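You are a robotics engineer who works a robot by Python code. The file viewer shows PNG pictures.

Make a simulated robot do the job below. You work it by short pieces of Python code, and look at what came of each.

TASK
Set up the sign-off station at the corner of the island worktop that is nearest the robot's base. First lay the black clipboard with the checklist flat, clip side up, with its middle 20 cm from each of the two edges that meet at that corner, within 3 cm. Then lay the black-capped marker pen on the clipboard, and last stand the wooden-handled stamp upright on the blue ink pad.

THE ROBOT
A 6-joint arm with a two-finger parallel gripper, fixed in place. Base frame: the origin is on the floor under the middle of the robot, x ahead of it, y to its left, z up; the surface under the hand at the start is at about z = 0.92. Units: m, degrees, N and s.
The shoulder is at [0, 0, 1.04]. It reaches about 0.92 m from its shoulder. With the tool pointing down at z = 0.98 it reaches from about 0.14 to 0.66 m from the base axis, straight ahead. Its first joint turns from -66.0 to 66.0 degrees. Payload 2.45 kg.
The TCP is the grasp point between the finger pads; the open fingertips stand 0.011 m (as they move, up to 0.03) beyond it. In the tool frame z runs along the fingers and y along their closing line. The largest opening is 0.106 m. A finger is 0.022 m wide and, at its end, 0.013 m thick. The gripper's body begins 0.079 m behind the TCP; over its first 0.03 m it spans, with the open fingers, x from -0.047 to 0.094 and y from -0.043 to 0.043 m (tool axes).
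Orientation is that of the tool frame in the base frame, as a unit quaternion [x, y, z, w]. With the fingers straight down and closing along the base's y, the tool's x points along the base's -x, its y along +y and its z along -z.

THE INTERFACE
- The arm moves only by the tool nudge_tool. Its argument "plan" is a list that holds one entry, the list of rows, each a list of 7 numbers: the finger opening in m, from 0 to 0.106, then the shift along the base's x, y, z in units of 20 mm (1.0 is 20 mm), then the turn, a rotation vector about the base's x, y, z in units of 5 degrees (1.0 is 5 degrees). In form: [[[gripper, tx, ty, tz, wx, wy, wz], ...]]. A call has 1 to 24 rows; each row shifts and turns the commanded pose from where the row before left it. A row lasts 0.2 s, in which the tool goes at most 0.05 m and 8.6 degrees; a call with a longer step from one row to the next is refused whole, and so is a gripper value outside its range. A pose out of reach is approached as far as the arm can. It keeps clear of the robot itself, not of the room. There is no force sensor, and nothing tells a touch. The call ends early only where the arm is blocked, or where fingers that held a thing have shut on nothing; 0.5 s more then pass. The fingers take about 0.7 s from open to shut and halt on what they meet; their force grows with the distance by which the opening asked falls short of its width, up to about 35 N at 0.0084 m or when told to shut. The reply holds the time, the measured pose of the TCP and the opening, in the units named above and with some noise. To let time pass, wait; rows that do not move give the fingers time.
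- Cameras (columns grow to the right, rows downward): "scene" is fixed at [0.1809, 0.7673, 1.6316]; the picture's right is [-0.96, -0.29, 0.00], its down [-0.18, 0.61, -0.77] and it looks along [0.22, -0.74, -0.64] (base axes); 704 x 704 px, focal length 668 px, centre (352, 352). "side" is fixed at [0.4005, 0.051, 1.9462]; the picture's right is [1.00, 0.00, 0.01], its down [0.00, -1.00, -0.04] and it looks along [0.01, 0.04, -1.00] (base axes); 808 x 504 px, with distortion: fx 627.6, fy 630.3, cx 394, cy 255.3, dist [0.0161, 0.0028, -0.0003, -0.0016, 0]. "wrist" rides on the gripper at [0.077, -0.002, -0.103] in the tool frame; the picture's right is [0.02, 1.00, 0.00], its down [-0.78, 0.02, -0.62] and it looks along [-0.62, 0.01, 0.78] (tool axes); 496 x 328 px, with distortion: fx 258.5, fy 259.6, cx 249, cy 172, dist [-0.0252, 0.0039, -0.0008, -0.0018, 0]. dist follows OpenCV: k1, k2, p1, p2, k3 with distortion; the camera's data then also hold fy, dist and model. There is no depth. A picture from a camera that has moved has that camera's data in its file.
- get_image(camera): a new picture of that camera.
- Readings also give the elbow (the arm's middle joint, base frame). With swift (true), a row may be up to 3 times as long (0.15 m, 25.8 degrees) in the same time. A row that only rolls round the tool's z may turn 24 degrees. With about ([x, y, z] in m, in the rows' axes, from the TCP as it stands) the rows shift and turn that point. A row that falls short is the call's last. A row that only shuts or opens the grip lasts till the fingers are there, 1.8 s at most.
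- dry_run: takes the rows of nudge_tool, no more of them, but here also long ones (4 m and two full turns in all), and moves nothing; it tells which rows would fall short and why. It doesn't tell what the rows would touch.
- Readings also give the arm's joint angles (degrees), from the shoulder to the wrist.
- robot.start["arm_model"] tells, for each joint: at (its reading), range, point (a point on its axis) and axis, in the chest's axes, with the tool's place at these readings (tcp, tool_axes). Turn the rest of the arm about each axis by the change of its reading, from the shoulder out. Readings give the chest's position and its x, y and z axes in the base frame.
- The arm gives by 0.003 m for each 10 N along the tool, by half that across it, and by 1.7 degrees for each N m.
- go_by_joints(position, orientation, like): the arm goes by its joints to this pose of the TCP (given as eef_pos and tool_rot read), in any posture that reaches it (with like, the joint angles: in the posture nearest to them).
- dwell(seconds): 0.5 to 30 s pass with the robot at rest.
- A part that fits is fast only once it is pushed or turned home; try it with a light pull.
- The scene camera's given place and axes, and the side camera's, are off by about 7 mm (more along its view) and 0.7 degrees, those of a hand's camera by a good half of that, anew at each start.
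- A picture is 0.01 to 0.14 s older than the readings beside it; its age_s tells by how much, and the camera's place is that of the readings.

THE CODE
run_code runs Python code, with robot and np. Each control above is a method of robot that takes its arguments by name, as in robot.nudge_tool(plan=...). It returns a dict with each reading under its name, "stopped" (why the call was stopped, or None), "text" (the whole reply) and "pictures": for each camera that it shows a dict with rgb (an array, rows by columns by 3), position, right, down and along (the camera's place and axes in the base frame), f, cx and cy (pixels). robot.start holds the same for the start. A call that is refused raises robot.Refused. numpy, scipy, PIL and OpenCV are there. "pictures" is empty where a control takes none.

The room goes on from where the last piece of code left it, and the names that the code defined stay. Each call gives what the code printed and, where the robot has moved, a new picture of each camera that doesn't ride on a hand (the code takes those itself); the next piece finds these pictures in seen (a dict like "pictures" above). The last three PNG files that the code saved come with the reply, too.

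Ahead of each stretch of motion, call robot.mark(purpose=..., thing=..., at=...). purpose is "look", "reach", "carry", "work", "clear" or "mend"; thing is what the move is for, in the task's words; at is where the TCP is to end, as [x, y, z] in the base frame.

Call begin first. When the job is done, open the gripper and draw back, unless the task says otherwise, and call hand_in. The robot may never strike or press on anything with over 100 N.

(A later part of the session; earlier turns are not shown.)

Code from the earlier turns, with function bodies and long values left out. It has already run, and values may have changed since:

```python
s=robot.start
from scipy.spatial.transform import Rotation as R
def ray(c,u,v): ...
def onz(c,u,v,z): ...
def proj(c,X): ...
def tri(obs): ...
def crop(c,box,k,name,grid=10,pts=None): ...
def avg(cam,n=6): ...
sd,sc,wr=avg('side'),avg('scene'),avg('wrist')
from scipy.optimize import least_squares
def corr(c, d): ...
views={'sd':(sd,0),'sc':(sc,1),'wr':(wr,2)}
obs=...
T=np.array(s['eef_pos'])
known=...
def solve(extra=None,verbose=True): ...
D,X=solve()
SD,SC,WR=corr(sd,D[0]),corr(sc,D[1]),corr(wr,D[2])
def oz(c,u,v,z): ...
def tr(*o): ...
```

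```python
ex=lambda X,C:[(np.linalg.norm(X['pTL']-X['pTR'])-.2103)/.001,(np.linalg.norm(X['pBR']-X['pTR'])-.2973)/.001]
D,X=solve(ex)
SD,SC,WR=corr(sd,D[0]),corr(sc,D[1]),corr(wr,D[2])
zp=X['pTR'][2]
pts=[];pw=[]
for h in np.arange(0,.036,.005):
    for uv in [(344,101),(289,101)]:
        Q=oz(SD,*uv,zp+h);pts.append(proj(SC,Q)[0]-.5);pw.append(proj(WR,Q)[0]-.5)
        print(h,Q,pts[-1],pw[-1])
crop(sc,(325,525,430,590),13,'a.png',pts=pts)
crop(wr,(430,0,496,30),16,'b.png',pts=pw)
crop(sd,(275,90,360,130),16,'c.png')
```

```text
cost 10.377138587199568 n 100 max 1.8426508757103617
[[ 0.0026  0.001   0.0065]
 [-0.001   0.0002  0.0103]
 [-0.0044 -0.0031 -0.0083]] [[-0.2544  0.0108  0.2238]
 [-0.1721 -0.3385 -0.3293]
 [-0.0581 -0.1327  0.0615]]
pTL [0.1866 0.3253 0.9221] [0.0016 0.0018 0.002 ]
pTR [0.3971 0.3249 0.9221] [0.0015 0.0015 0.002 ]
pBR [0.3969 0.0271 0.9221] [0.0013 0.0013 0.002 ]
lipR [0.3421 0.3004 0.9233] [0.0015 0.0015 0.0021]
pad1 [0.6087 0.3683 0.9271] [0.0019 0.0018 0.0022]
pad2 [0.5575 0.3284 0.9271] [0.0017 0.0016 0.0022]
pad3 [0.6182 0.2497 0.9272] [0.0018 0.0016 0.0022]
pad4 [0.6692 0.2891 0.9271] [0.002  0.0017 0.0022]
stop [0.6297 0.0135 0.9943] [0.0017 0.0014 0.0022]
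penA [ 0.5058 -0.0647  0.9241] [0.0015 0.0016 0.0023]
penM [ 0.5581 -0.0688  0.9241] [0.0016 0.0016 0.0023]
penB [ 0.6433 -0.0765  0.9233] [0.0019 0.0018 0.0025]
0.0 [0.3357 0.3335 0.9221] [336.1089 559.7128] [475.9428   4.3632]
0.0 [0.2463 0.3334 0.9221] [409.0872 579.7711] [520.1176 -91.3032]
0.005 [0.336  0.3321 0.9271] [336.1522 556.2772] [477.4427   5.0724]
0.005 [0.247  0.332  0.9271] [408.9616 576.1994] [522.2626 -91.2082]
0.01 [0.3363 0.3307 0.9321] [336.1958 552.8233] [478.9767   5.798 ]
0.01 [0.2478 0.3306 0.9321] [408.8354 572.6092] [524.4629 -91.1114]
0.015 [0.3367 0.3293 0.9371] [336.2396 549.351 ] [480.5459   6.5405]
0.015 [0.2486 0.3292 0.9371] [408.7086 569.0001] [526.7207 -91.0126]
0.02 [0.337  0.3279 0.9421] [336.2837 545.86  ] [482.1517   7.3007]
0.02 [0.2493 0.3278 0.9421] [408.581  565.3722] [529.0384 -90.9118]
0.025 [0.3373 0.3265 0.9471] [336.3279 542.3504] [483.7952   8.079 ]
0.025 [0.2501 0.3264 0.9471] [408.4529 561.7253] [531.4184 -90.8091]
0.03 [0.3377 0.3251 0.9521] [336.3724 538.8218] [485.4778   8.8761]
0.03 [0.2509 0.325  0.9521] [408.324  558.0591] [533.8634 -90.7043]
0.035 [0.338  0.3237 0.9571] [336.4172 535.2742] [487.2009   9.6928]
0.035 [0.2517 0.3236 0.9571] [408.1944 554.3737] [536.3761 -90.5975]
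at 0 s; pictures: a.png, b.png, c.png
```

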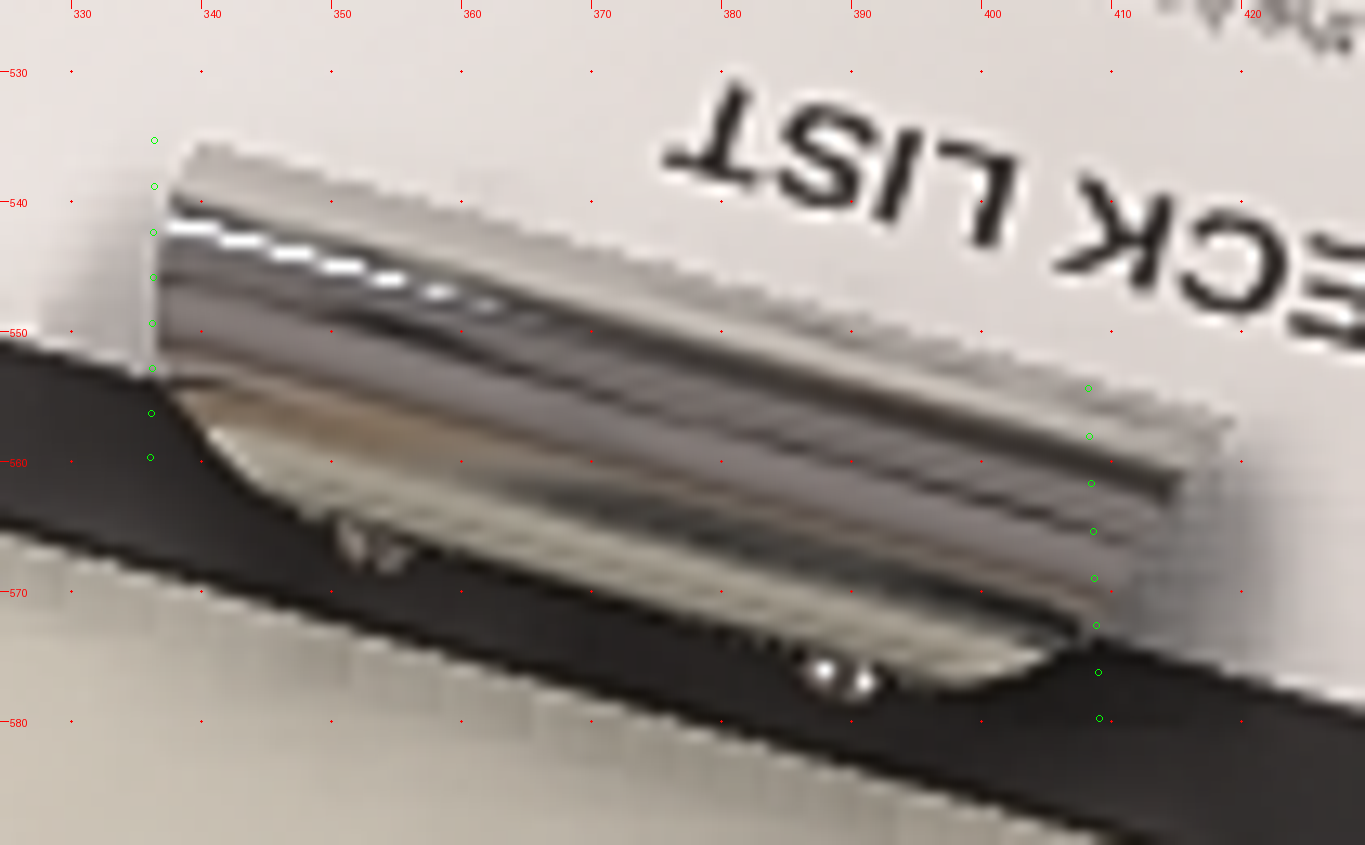

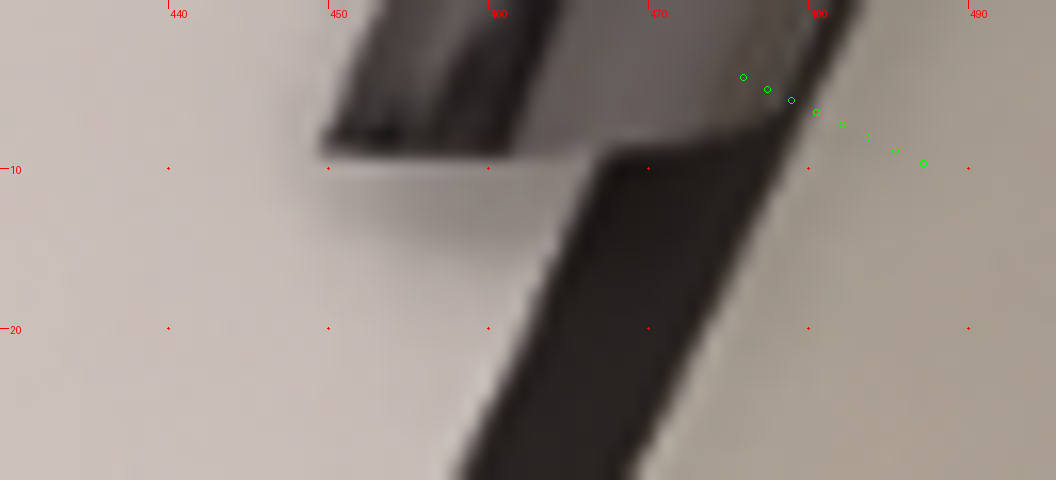

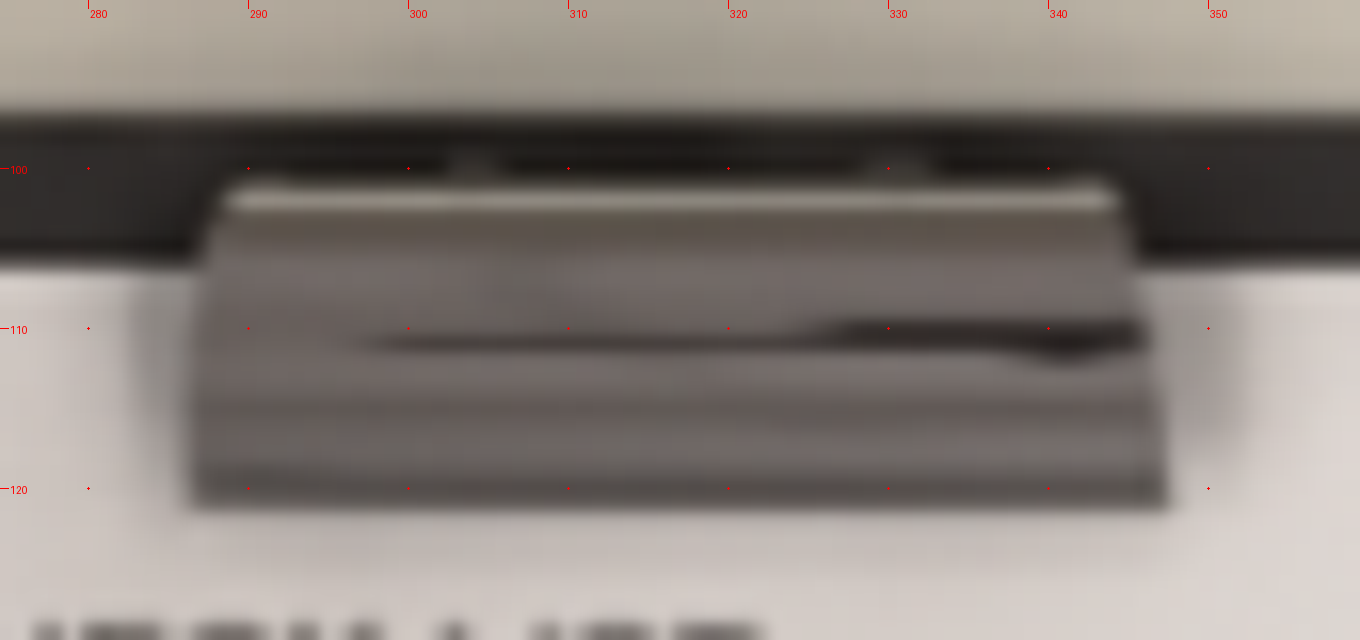

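```python
R0=R.from_quat(s['tool_rot'])
def intool(c,T,Rt,u,v,xt):
    o,r=ray(c,u+.5,v+.5);o=Rt.inv().apply(o-T);r=Rt.inv().apply(r)
    return o+r*(xt-o[0])/r[0]
for n,uv,xt in [('distL',(113.5,173.5),.0125),('distR',(406.5,178),.0125),('midL',(74.5,232),.0125),('midR',(451,235.5),.0125),('baseL',(172,325),.0125),('baseR',(372,326),.0125),('tipL+',(160,139.5),.0095),('tipR+',(357,143),.0095),('tipL-',(167.5,172),-.0095),('tipR-',(347,174.5),-.0095)]:
    print(n,intool(WR,T,R0,*uv,xt),intool(wr,T,R0,*uv,xt))
zt=0.919
def edge(c,p0,p1,n=25,w=4):
    from scipy.ndimage import map_coordinates
    g=c['rgb'].astype(float).mean(2);p0=np.array(p0,float);p1=np.array(p1,float)
    d=(p1-p0)/np.linalg.norm(p1-p0);nn=np.array([-d[1],d[0]]);ts=np.arange(-w,w+.01,.1);out=[]
    for a in np.linspace(0,1,n):
        q=p0+(p1-p0)*a;S=q+ts[:,None]*nn;v=map_coordinates(g,[S[:,1],S[:,0]],order=3)
        out.append(S[np.abs(np.gradient(v)).argmax()])
    return np.array(out)
E1=np.array([oz(SD,*q,zt) for q in np.r_[edge(sd,(243.5,25),(243.5,90),5),edge(sd,(242,400),(242,498),5)]]);print(E1)
E2=np.array([oz(SD,*q,zt) for q in edge(sd,(250,19),(720,19),8)]);print(E2)
print('board top',[oz(SD,*q,zp) for q in edge(sd,(258,96.5),(378,96.5),3,2.5)])
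print('board right',[oz(SD,*q,zp) for q in edge(sd,(386.7,105),(386.7,200),3,2)])
print('board left',[oz(SD,*q,zp) for q in edge(sd,(247.7,105),(247.7,220),3,2)])
print('board bottom',[oz(WR,*q,zp) for q in edge(wr,(238,5),(238.5,42),3,1.5)])
```

```text
distL [ 0.0125 -0.0627 -0.0219] [ 0.0125 -0.0518 -0.0264]
distR [ 0.0125  0.0644 -0.0222] [ 0.0125  0.062  -0.0265]
midL [ 0.0125 -0.0631 -0.0532] [ 0.0125 -0.0522 -0.0544]
midR [ 0.0125  0.0652 -0.0531] [ 0.0125  0.0626 -0.0543]
baseL [ 0.0125 -0.0239 -0.0815] [ 0.0125 -0.0173 -0.0797]
baseR [ 0.0125  0.0267 -0.0817] [ 0.0125  0.028  -0.0798]
tipL+ [ 0.0095 -0.0521  0.0112] [ 0.0095 -0.0426  0.0037]
tipR+ [0.0095 0.0543 0.0109] [0.0095 0.0532 0.0037]
tipL- [-0.0095 -0.0505  0.0073] [-0.0095 -0.042   0.0026]
tipR- [-0.0095  0.0526  0.0073] [-0.0095  0.0529  0.0028]
[[ 0.1717  0.4586  0.919 ]
 [ 0.1717  0.4319  0.919 ]
 [ 0.1718  0.4053  0.919 ]
 [ 0.1717  0.3787  0.919 ]
 [ 0.1717  0.3521  0.919 ]
 [ 0.1709 -0.1482  0.919 ]
 [ 0.171  -0.1871  0.919 ]
 [ 0.1709 -0.2257  0.919 ]
 [ 0.1711 -0.2642  0.919 ]
 [ 0.1712 -0.3026  0.919 ]]
[[0.1824 0.469  0.919 ]
 [0.2919 0.4685 0.919 ]
 [0.402  0.4685 0.919 ]
 [0.5125 0.4683 0.919 ]
 [0.6232 0.4685 0.919 ]
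 [0.7341 0.4684 0.919 ]
 [0.845  0.468  0.919 ]
 [0.9558 0.4677 0.919 ]]
board top [array([0.196 , 0.3408, 0.9221]), array([0.2934, 0.3406, 0.9221]), array([0.3912, 0.3407, 0.9221])]
board right [array([0.4056, 0.327 , 0.9221]), array([0.4055, 0.2494, 0.9221]), array([0.4055, 0.1721, 0.9221])]
board left [array([0.1791, 0.3267, 0.9221]), array([0.1792, 0.2332, 0.9221]), array([0.1784, 0.1402, 0.9221])]
board bottom [array([0.3461, 0.0222, 0.9221]), array([0.3673, 0.0224, 0.9221]), array([0.3901, 0.0223, 0.9221])]
at 0 s; pictures: none, as the robot has not moved
```

```python
from scipy.interpolate import BPoly
DOWN=R.from_quat([0,1,0,0])
def ori(yaw,tilt=0): return R.from_euler('z',yaw,degrees=True)*R.from_euler('y',-tilt,degrees=True)*DOWN
def ext(w): return .011+np.sqrt(.048**2-(.039-(.106-w)/2)**2)-.028
st=dict(p=np.array(s['eef_pos']),R=R.from_quat(s['tool_rot']),g=.106)
def prof(n,a=.3):
    t=np.linspace(0,1,1001);v=np.minimum(1,np.minimum(t,1-t)/a);v=np.sin(v*np.pi/2);c=np.cumsum(v);c=(c-c[0])/(c[-1]-c[0])
    return np.interp(np.linspace(0,1,n+1),t,c)
def rows(ctrl,R1=None,g=None,n=10,rw=(0,1),gw=(0,1),a=.3):
    # Bezier path from the present pose through control points, eased in and out
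    C=np.array([st['p']]+[np.array(c,float) for c in ctrl]);B=BPoly(C[:,None,:],[0,1])(np.linspace(0,1,400))
    L=np.r_[0,np.cumsum(np.linalg.norm(np.diff(B,axis=0),axis=1))];u=prof(n,a)
    Pp=np.stack([np.interp(u*L[-1],L,B[:,i]) for i in range(3)],1)
    rv=np.zeros(3) if R1 is None else (R1*st['R'].inv()).as_rotvec(degrees=True)
    ur=np.clip((u-rw[0])/(rw[1]-rw[0]),0,1);ug=np.clip((u-gw[0])/(gw[1]-gw[0]),0,1)
    g=st['g'] if g is None else g
    return [[float(np.clip(st['g']+(g-st['g'])*ug[i+1],0,.106))]+[float(x) for x in (Pp[i+1]-Pp[i])/.02]+[float(x) for x in rv*(ur[i+1]-ur[i])/5] for i in range(n)]
def run(rw):
    A=np.array(rw);print('max step',np.linalg.norm(A[:,1:4],axis=1).max()*.02,np.linalg.norm(A[:,4:],axis=1).max()*5)
    r=robot.nudge_tool(plan=[rw]);st.update(p=np.array(r['eef_pos']),R=R.from_quat(r['tool_rot']),g=rw[-1][0],r=r);print(r['text'],'\nstopped',r['stopped']);return r
pre=[.292,.324,.975]
rw=rows([[.31,.30,1.13],pre],ori(90),n=15,a=.25)
d=robot.dry_run(plan=[rw]);print(d['text'])
```

```text
every row is in reach
at 0 s; pictures: scene, side
```

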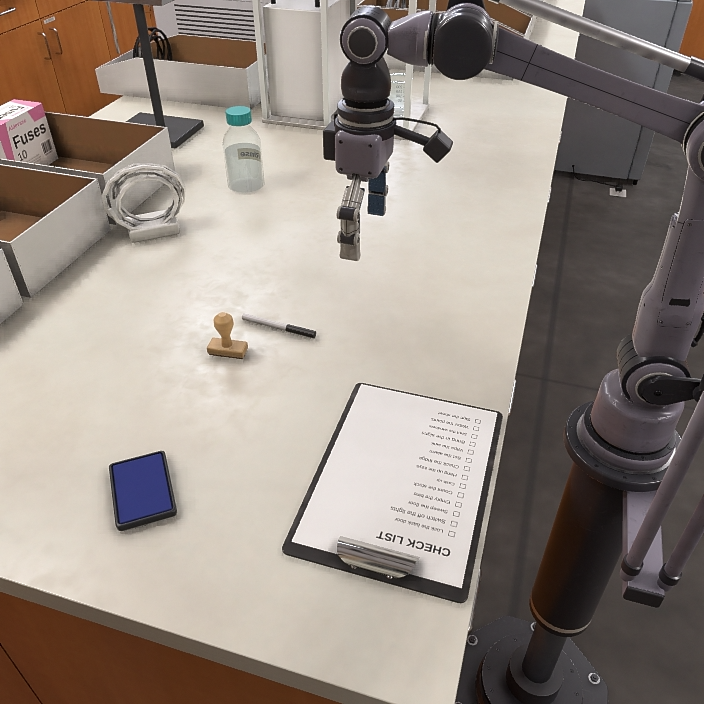

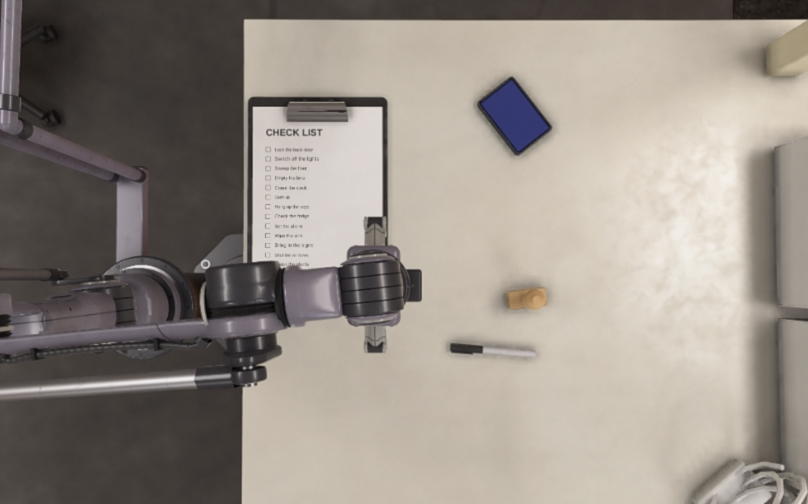

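```python
robot.mark(purpose='reach',thing='black clipboard with the checklist',at=[.292,.324,.942])
r=run(rw)
w2=avg('wrist',4);W2=corr(w2,D[2])
pts=[proj(W2,X[n])[0]-.5 for n in ['pTL','pTR','lipR']];print(pts)
crop(w2,(0,0,496,328),3,'a.png',grid=20,pts=pts)
```

```text
max step 0.03250905184319834 7.322878098314368
t: 3.5
eef_pos: [0.2908, 0.3264, 0.9754]
tool_rot: [-0.706, 0.709, -0.001, -0.003]
opening: 0.1062
joint angles: [-48.2, 16.0, 0.0, 118.8, 0.0, 90.3, -41.6]
elbow: [0.054, 0.0647, 1.341]
joints allow a turn about the tool's z of: [210.0, -130.0]
chest position: [-0.0001, -0.0013, 1.0393]
chest axes: [[1.0, 0.0, 0.0], [0.0, 1.0, 0.0], [0.0, 0.0, 1.0]] 
stopped None
[array([404.911 , 124.7511]), array([101.172 , 119.4767]), array([175.4685,  85.7758])]
at 3 s; pictures: scene, side, a.png
```

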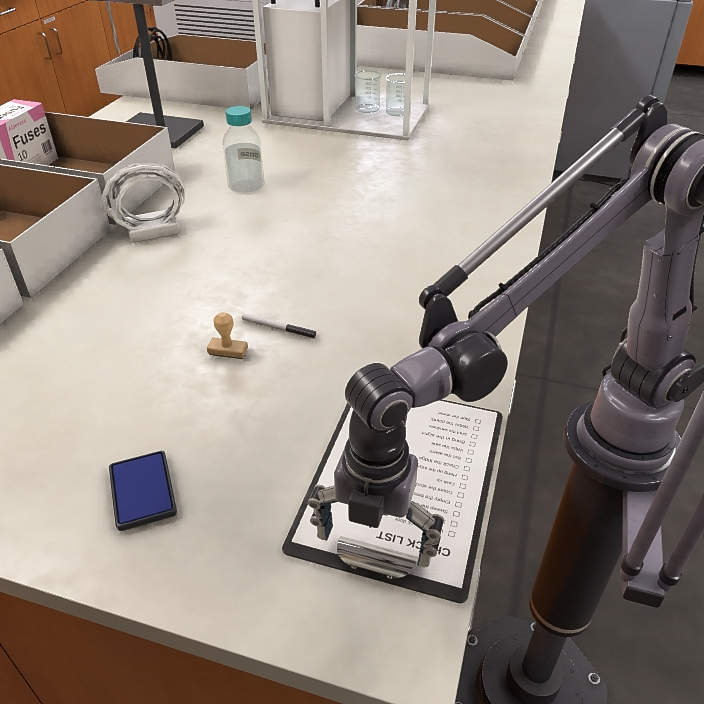

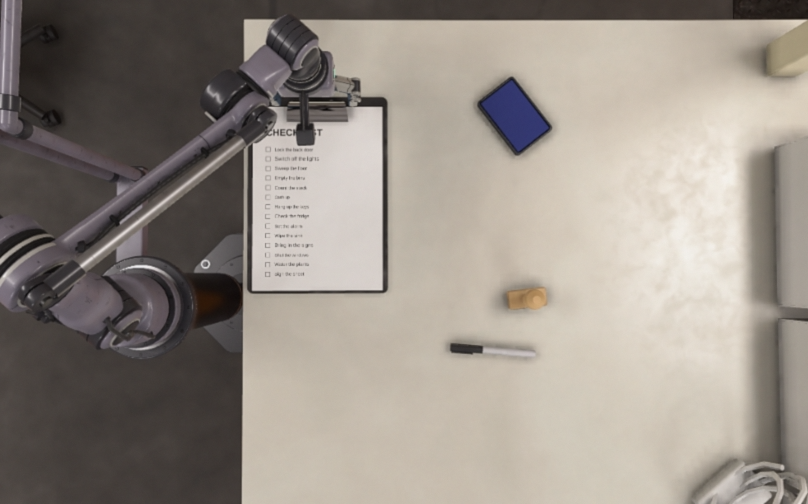

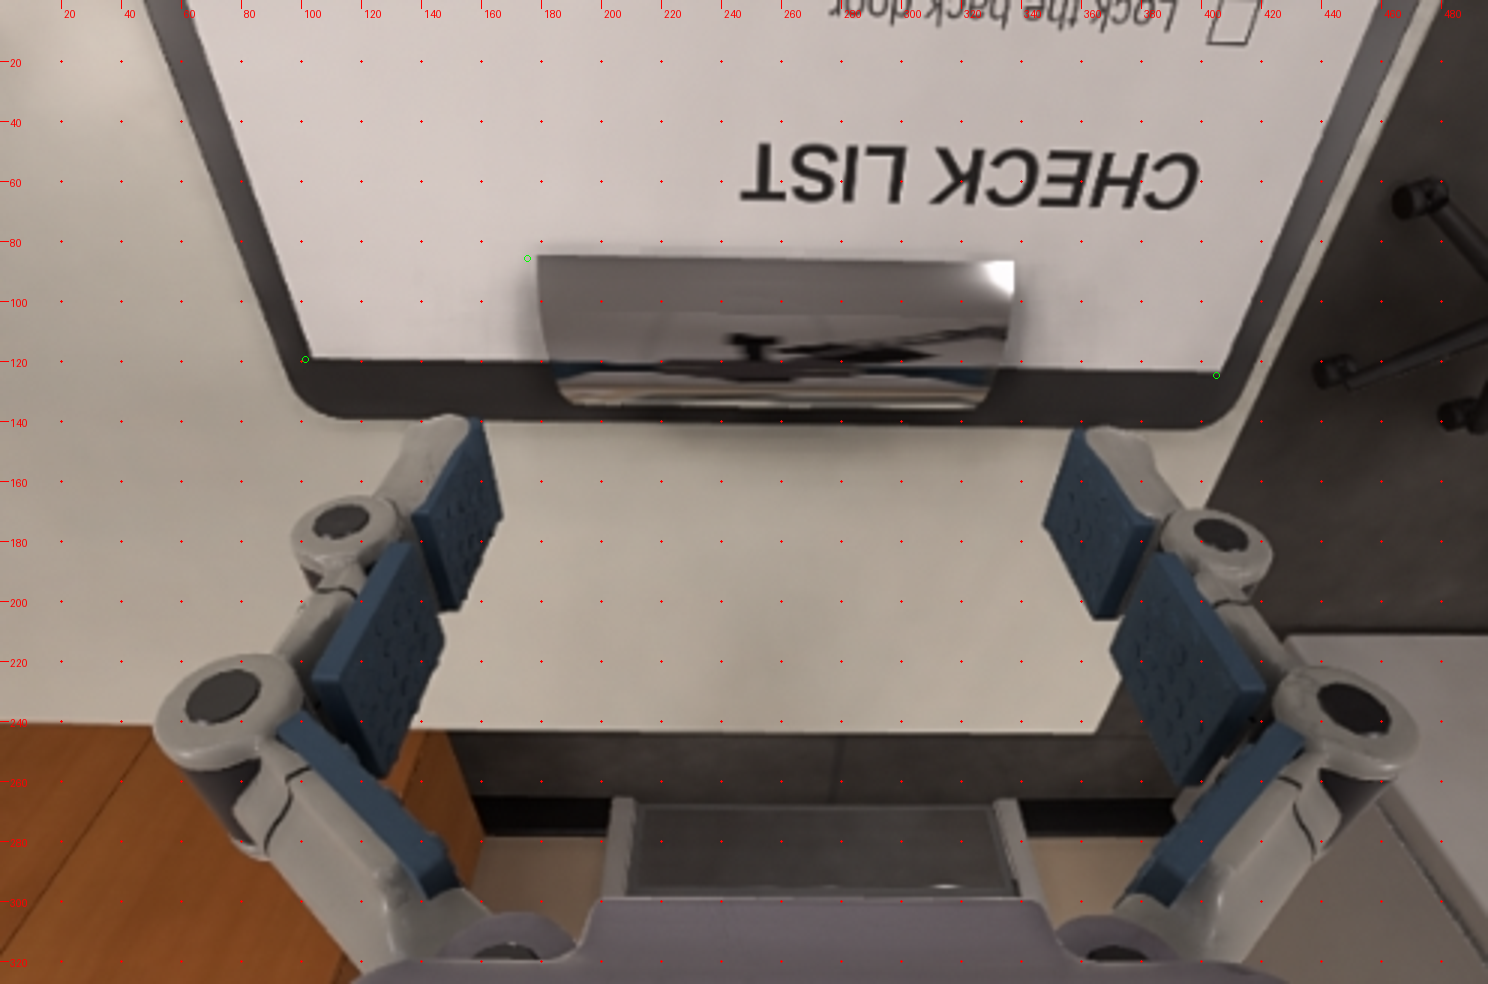

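```python
sd2,sc2=avg('side',4),avg('scene',4)
crop(w2,(85,70,215,150),9,'a.png')
crop(w2,(300,70,430,150),9,'b.png')
crop(sc2,(295,480,455,590),8,'c.png')
```

```text
at 3 s; pictures: a.png, b.png, c.png
```

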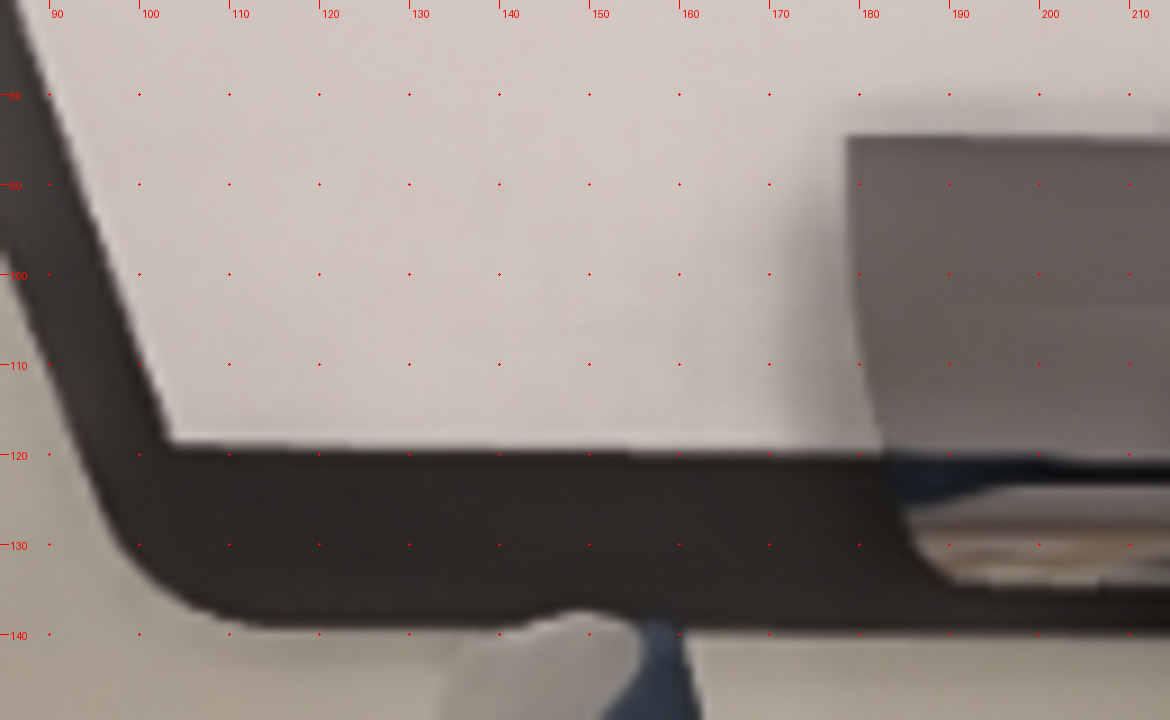

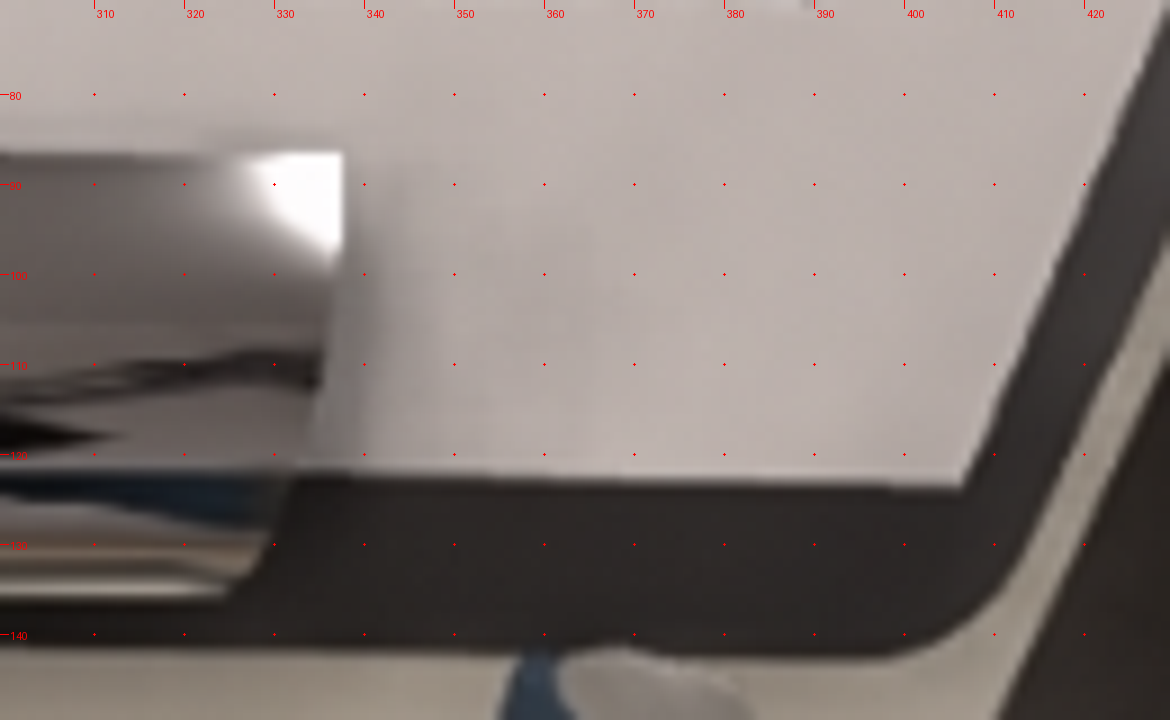

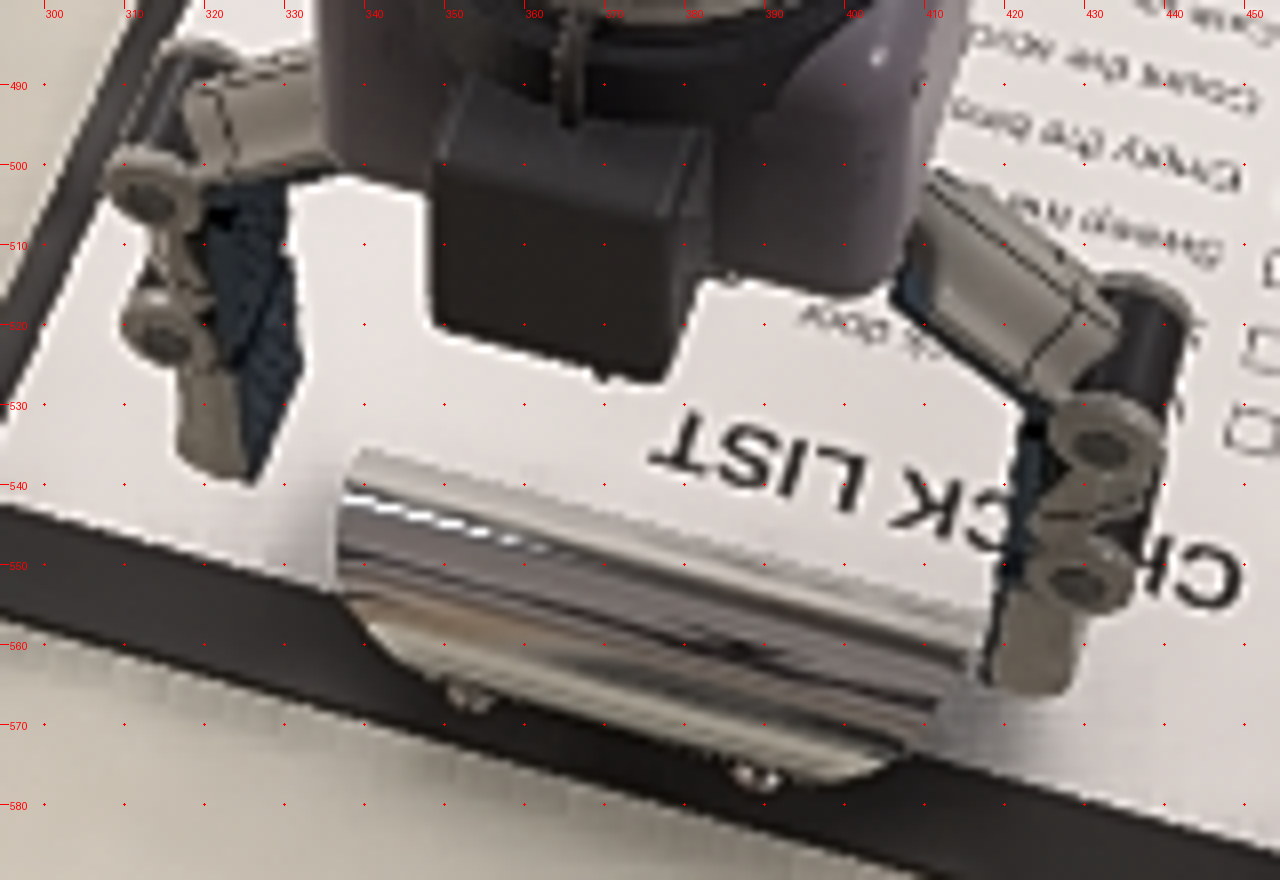

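```python
views['w2']=(w2,2)
obs['pTL']['w2']=(406.3,123.6);obs['pTR']['w2']=(103.5,118.7);obs['lipR']['w2']=(178.5,84.6)
obs['lipL']=dict(sd=(286.3,121.1),sc=(419.5,557),w2=(337.5,86.5))
obs['corner']=dict(sd=(243.3,18.9),w2=(364,243.7))
T2,R2=st['p'].copy(),st['R']
known+= [('sc',T2+R2.apply([-.0105,-.053,.0105]),(325.8,540),1),('sc',T2+R2.apply([-.0105,.053,.0105]),(417,565.3),1)]
D,X=solve()
D,X=solve(ex)
SD,SC,WR,W2=corr(sd,D[0]),corr(sc,D[1]),corr(wr,D[2]),corr(w2,D[2])
for k,Xk,uv,sg in known: print(k,proj(dict(sc=SC,sd=SD,wr=WR)[k],Xk)[0]-.5,uv)
print('rear',tr((SD,344,101.3),(W2,190,134)),tr((SD,289,101.3),(W2,325,135.7)))
print('tips',[intool(W2,T2,R2,*uv,xt) for uv,xt in [((160,139),.0105),((357,142.5),.0105),((167.5,172),-.0105),((347,174.5),-.0105)]])
print('lip in tool',R2.inv().apply(X['lipR']-T2),R2.inv().apply(X['lipL']-T2))
```

```text
cost 13.309168985850231 n 118 max 1.955094511184439
[[ 0.0034 -0.0001  0.0065]
 [ 0.0004  0.0005  0.0114]
 [-0.0047 -0.0027 -0.0094]] [[-0.3553 -0.0715  0.145 ]
 [-0.1107 -0.3791 -0.4271]
 [ 0.0061 -0.1511 -0.0657]]
pTL [0.186  0.3239 0.9226] [0.0007 0.0007 0.0011]
pTR [0.3961 0.3241 0.9227] [0.0007 0.0007 0.0011]
pBR [0.3963 0.0262 0.9227] [0.0009 0.0009 0.0012]
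lipR [0.3408 0.2995 0.9238] [0.0006 0.0007 0.0013]
pad1 [0.6073 0.3676 0.9275] [0.0012 0.0013 0.0014]
pad2 [0.5563 0.3277 0.9275] [0.0011 0.0011 0.0014]
pad3 [0.6171 0.249  0.9275] [0.0012 0.0012 0.0014]
pad4 [0.668  0.2885 0.9275] [0.0014 0.0013 0.0014]
stop [0.629  0.0133 0.995 ] [0.0014 0.0012 0.0017]
penA [ 0.5053 -0.0652  0.9249] [0.0012 0.0012 0.0016]
penM [ 0.5576 -0.0693  0.9248] [0.0013 0.0013 0.0016]
penB [ 0.6427 -0.0768  0.9241] [0.0016 0.0015 0.0018]
lipL [0.2407 0.2991 0.9227] [0.0006 0.0006 0.0012]
corner [0.1702 0.4689 0.9161] [0.0012 0.0016 0.0018]
cost 13.465810054140208 n 120 max 1.9578892577732767
[[ 0.0034 -0.0001  0.0066]
 [ 0.0005  0.0004  0.0115]
 [-0.0046 -0.0027 -0.0094]] [[-0.3574 -0.0776  0.1457]
 [-0.117  -0.381  -0.4246]
 [ 0.01   -0.1597 -0.0623]]
pTL [0.1859 0.3239 0.9226] [0.0006 0.0007 0.0011]
pTR [0.396  0.324  0.9227] [0.0006 0.0007 0.0011]
pBR [0.3962 0.0263 0.9227] [0.0008 0.0008 0.0011]
lipR [0.3408 0.2994 0.9238] [0.0006 0.0006 0.0012]
pad1 [0.6073 0.3675 0.9275] [0.0011 0.0012 0.0014]
pad2 [0.5562 0.3276 0.9275] [0.001  0.0011 0.0014]
pad3 [0.617  0.249  0.9275] [0.0011 0.0012 0.0014]
pad4 [0.6679 0.2885 0.9275] [0.0012 0.0013 0.0014]
stop [0.629  0.0133 0.995 ] [0.0013 0.0012 0.0017]
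penA [ 0.5052 -0.0652  0.9248] [0.0011 0.0011 0.0016]
penM [ 0.5575 -0.0693  0.9248] [0.0013 0.0012 0.0016]
penB [ 0.6427 -0.0768  0.9241] [0.0015 0.0014 0.0018]
lipL [0.2406 0.299  0.9227] [0.0006 0.0006 0.0012]
corner [0.1702 0.4688 0.9161] [0.0012 0.0016 0.0018]
sc [375.2987 213.9783] (375, 214.3)
wr [162.7751 153.6777] (163.7, 156.3)
wr [349.7368 157.2427] (352, 159.3)
sd [374.6703 283.9998] (374.3, 284.3)
sd [373.2624 285.1245] (373.2, 285)
sc [326.8738 539.9736] (325.8, 540)
sc [416.7714 564.6117] (417, 565.3)
rear (array([0.3354, 0.329 , 0.9331]), [0.0, 0.0]) (array([0.2466, 0.3277, 0.9354]), [0.0008, 0.0008])
tips [array([ 0.0105, -0.0542,  0.0133]), array([0.0105, 0.0544, 0.0141]), array([-0.0105, -0.0531,  0.0108]), array([-0.0105,  0.0536,  0.0118])]
lip in tool [ 0.0265 -0.0502  0.0516] [0.0273 0.0499 0.053 ]
at 3 s; pictures: none, as the robot has not moved
```

```python
robot.mark(purpose='reach',thing='black clipboard with the checklist',at=[.2907,.3225,.9415])
r=run(rows([[.2905,.3228,.9417]],ori(90),n=5))
w3=avg('wrist',3);W3=corr(w3,D[2])
pts=[proj(W3,X[n])[0]-.5 for n in ['pTL','pTR','lipR','lipL']];print(pts)
crop(w3,(0,60,496,260),3,'a.png',grid=20,pts=pts)
crop(avg('scene',3),(295,500,455,610),8,'c.png')
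```

```text
max step 0.008668625189009559 0.1115404632842259
t: 4.8
eef_pos: [0.294, 0.32, 0.9415]
tool_rot: [0.709, -0.705, -0.001, -0.002]
opening: 0.1062
joint angles: [-47.5, 18.7, 0.0, 125.7, 0.1, 89.7, -42.7]
elbow: [0.0665, 0.0738, 1.3355]
joints allow a turn about the tool's z of: [210.0, -130.0]
chest position: [-0.0001, -0.0013, 1.0393]
chest axes: [[1.0, 0.0, 0.0], [0.0, 1.0, 0.0], [0.0, 0.0, 1.0]] 
stopped None
[array([435.5739, 156.666 ]), array([ 86.8937, 148.6969]), array([172.8979, 113.3631]), array([359.4399, 116.6635])]
at 5 s; pictures: scene, side, a.png, c.png
```

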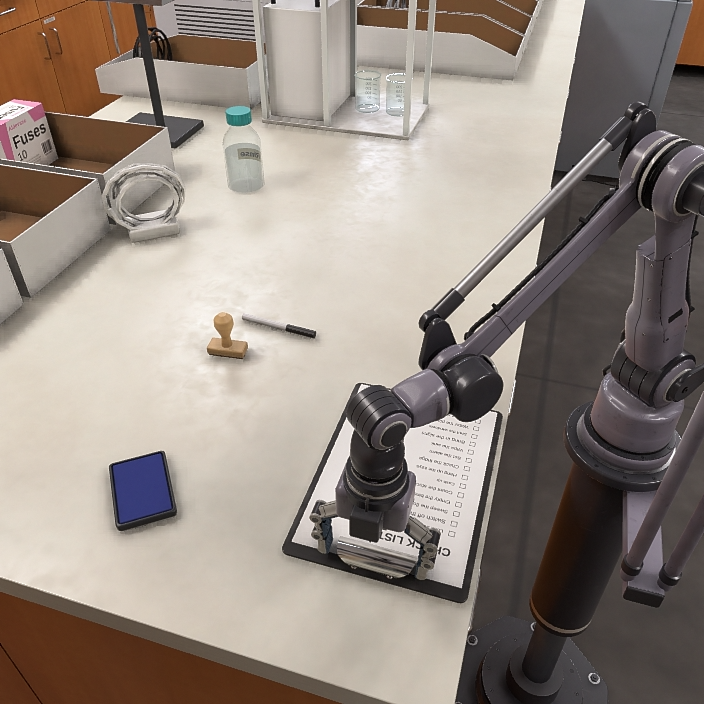

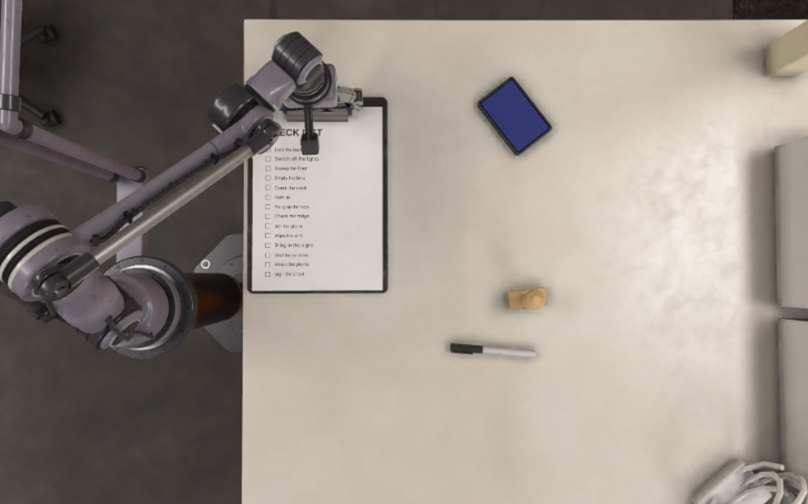

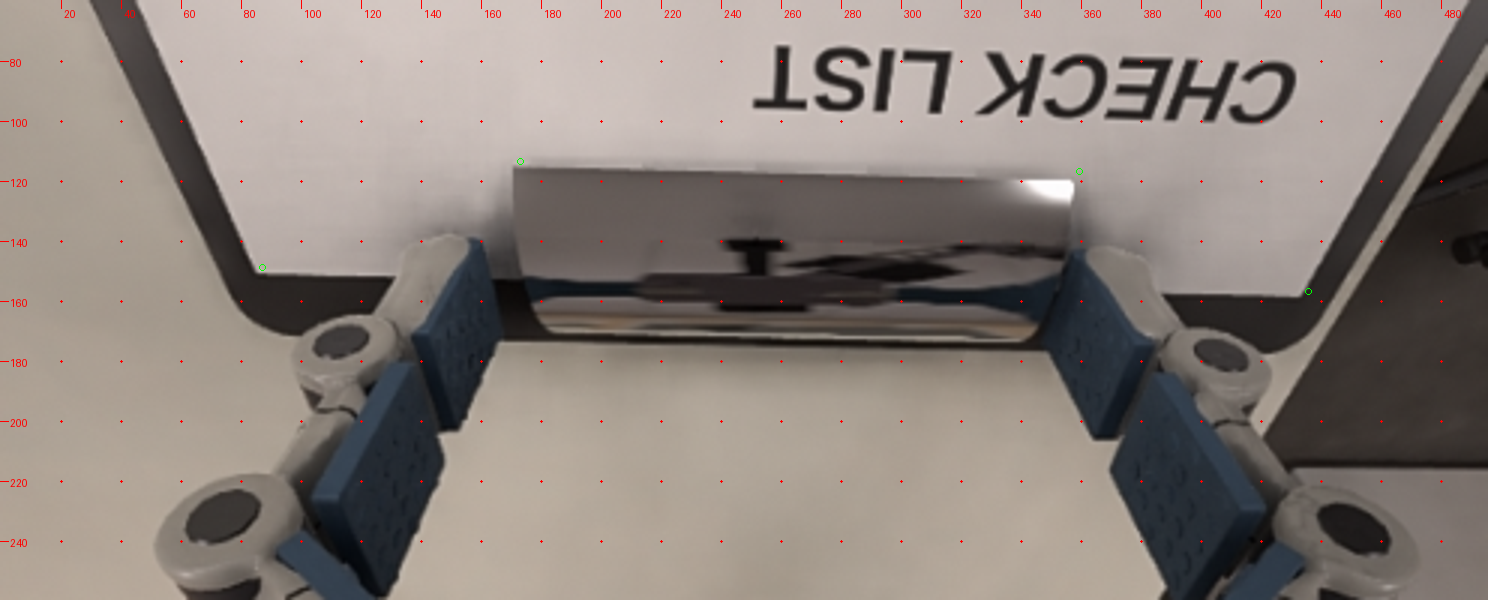

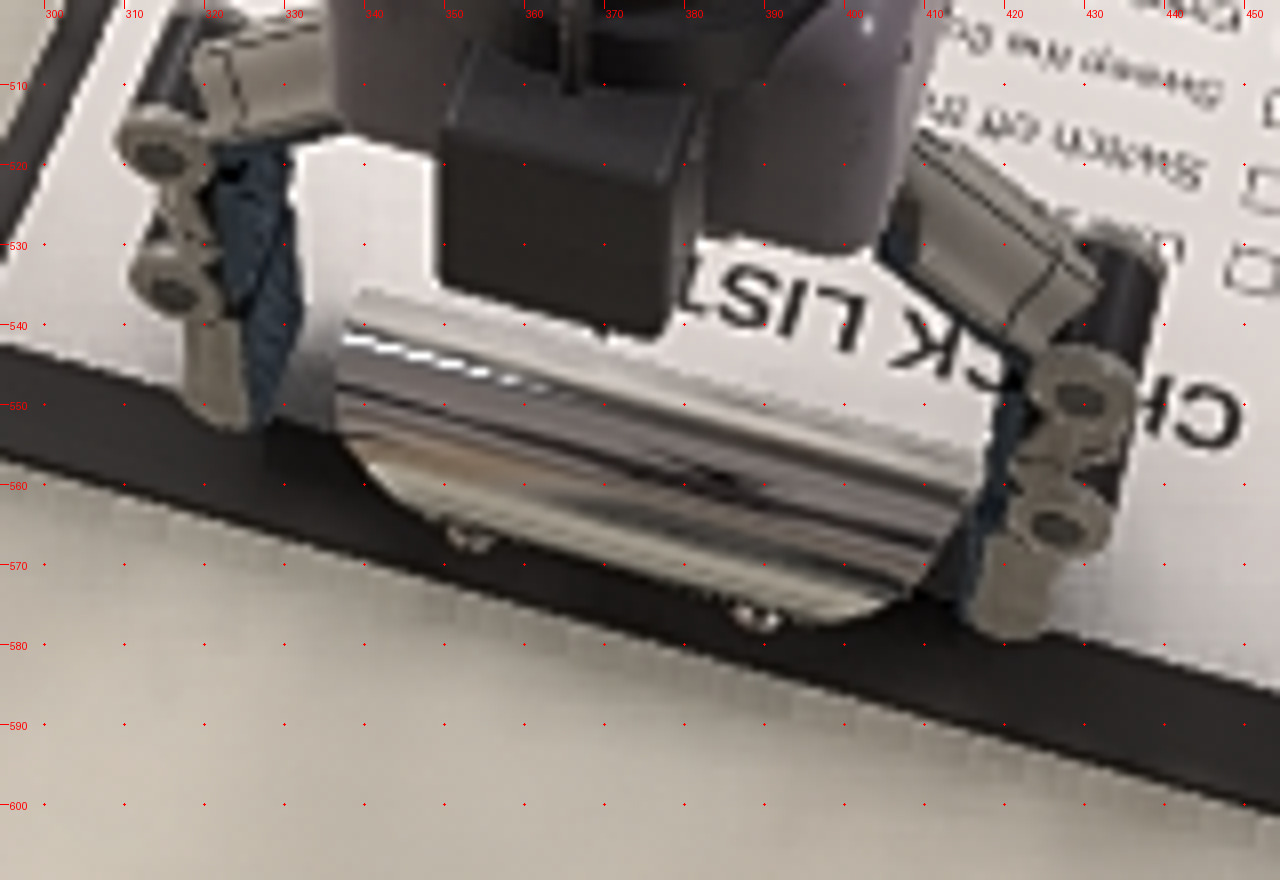

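```python
r=run([[.088,0,0,0,0,0,0]])
w4=avg('wrist',3)
crop(w4,(0,60,496,260),3,'a.png',grid=20)
crop(avg('scene',3),(295,500,455,610),8,'c.png')
```

```text
max step 0.0 0.0
t: 5.4
eef_pos: [0.2938, 0.3199, 0.9419]
tool_rot: [0.708, -0.706, -0.001, -0.001]
opening: 0.1003
joint angles: [-47.5, 18.7, 0.0, 125.6, 0.2, 89.8, -42.7]
elbow: [0.0665, 0.0738, 1.3355]
joints allow a turn about the tool's z of: [210.0, -130.0]
chest position: [-0.0001, -0.0013, 1.0393]
chest axes: [[1.0, 0.0, 0.0], [0.0, 1.0, 0.0], [0.0, 0.0, 1.0]] 
stopped None
at 5 s; pictures: scene, side, a.png, c.png
```

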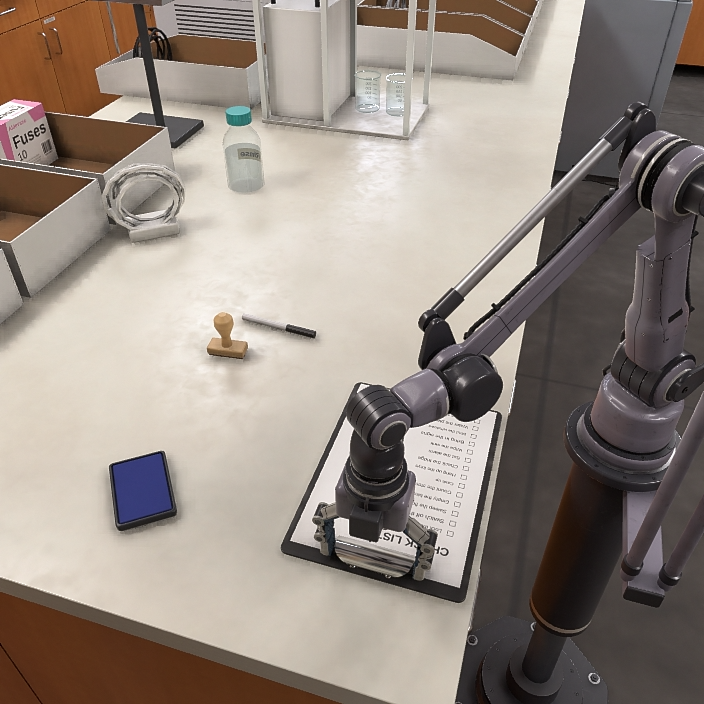

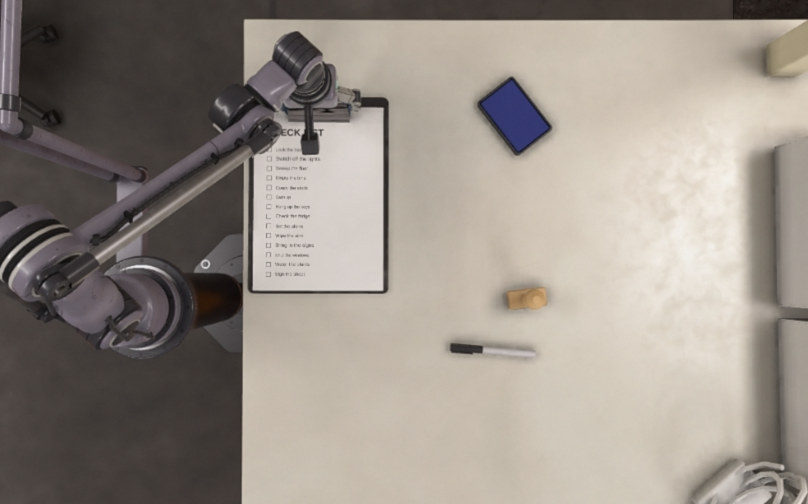

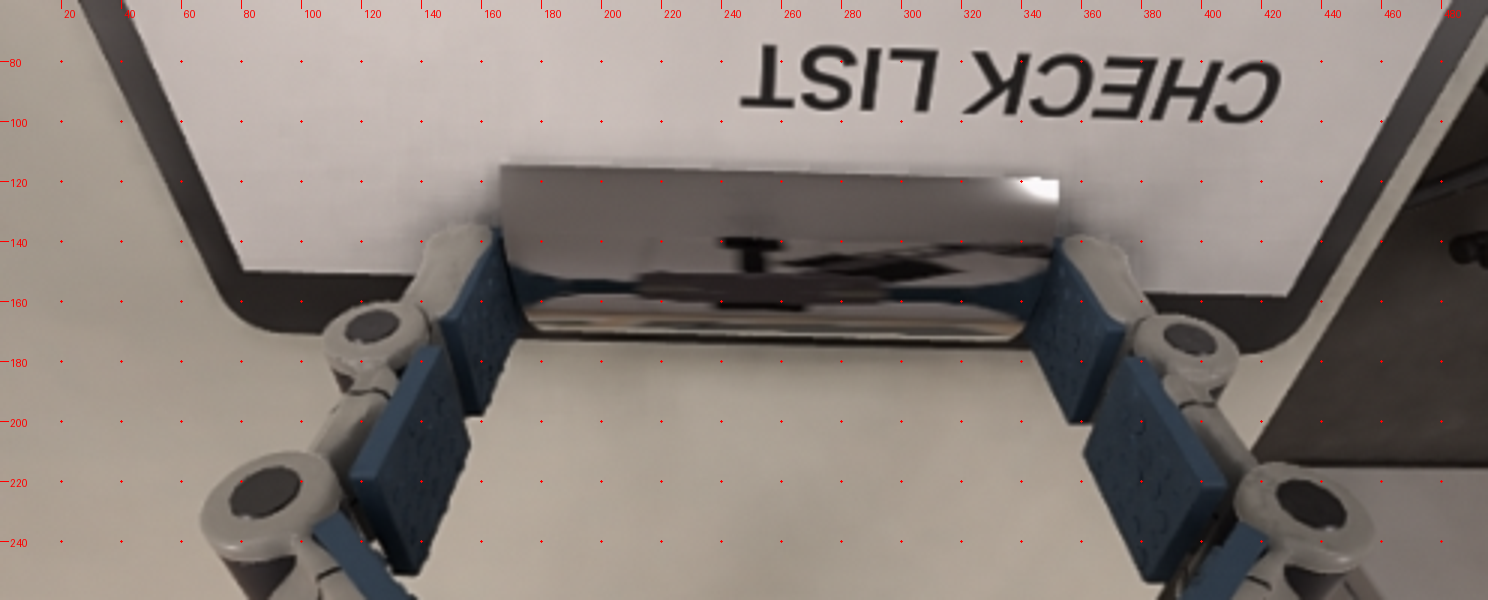

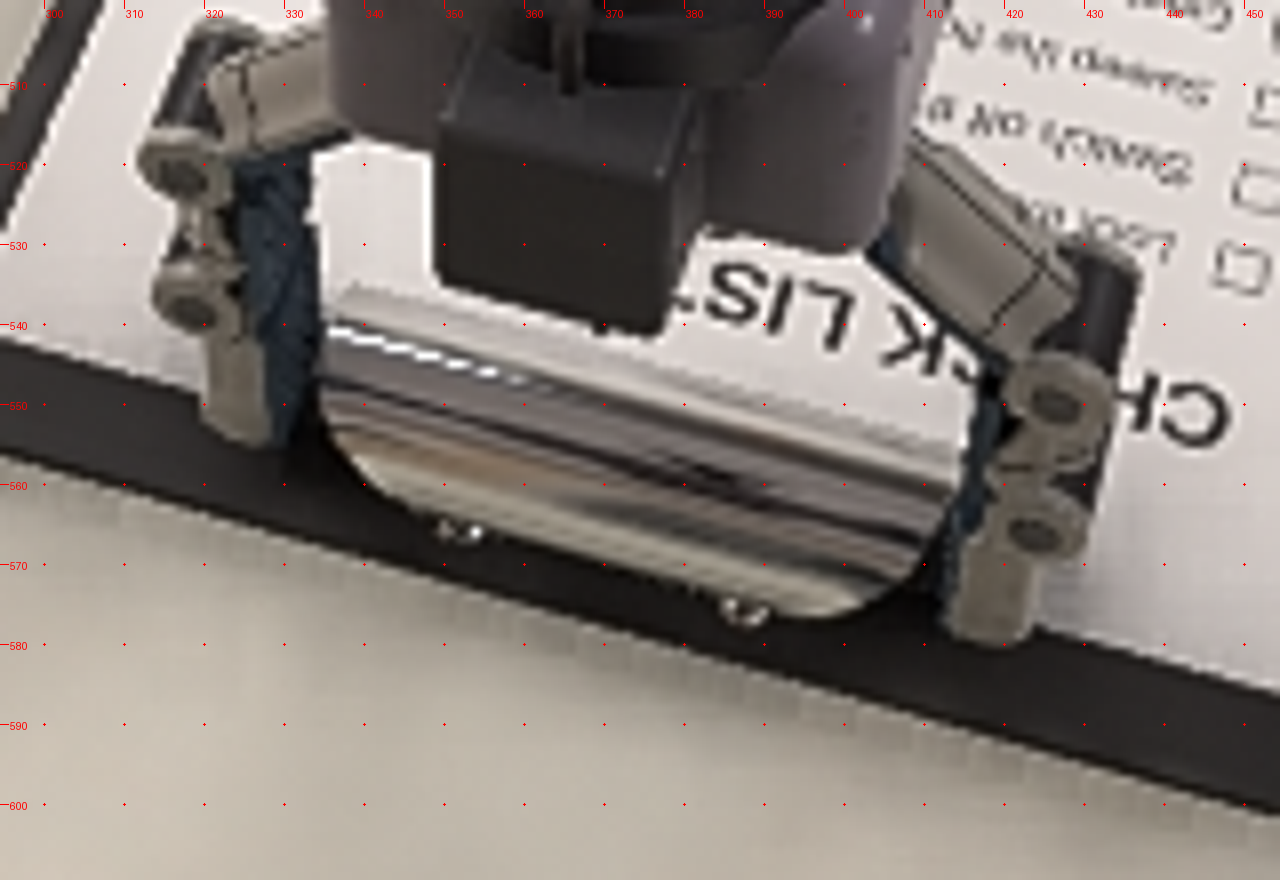

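```python
dv=np.array([.0775,.0875,0]);goal=st['p']+dv
robot.mark(purpose='carry',thing='black clipboard with the checklist',at=[float(x) for x in goal])
r=run(rows([st['p']+dv*.15+[0,0,.003],st['p']+dv*.85+[0,0,.003],goal],None,n=10,a=.35))
w5=avg('wrist',3);sd5=avg('side',3);sc5=avg('scene',3)
crop(w5,(0,0,496,328),2,'a.png',grid=20)
crop(sd5,(230,0,470,260),5,'b.png',grid=20)
```

```text
max step 0.015697460517761077 0.0
t: 7.7
eef_pos: [0.37, 0.4089, 0.9419]
tool_rot: [0.708, -0.706, -0.001, -0.001]
opening: 0.1003
joint angles: [-47.9, 37.2, 0.0, 114.7, 0.1, 89.8, -42.3]
elbow: [0.1262, 0.1413, 1.2923]
joints allow a turn about the tool's z of: [210.0, -130.0]
chest position: [-0.0001, -0.0013, 1.0393]
chest axes: [[1.0, 0.0, 0.0], [0.0, 1.0, 0.0], [0.0, 0.0, 1.0]] 
stopped None
at 8 s; pictures: scene, side, a.png, b.png
```

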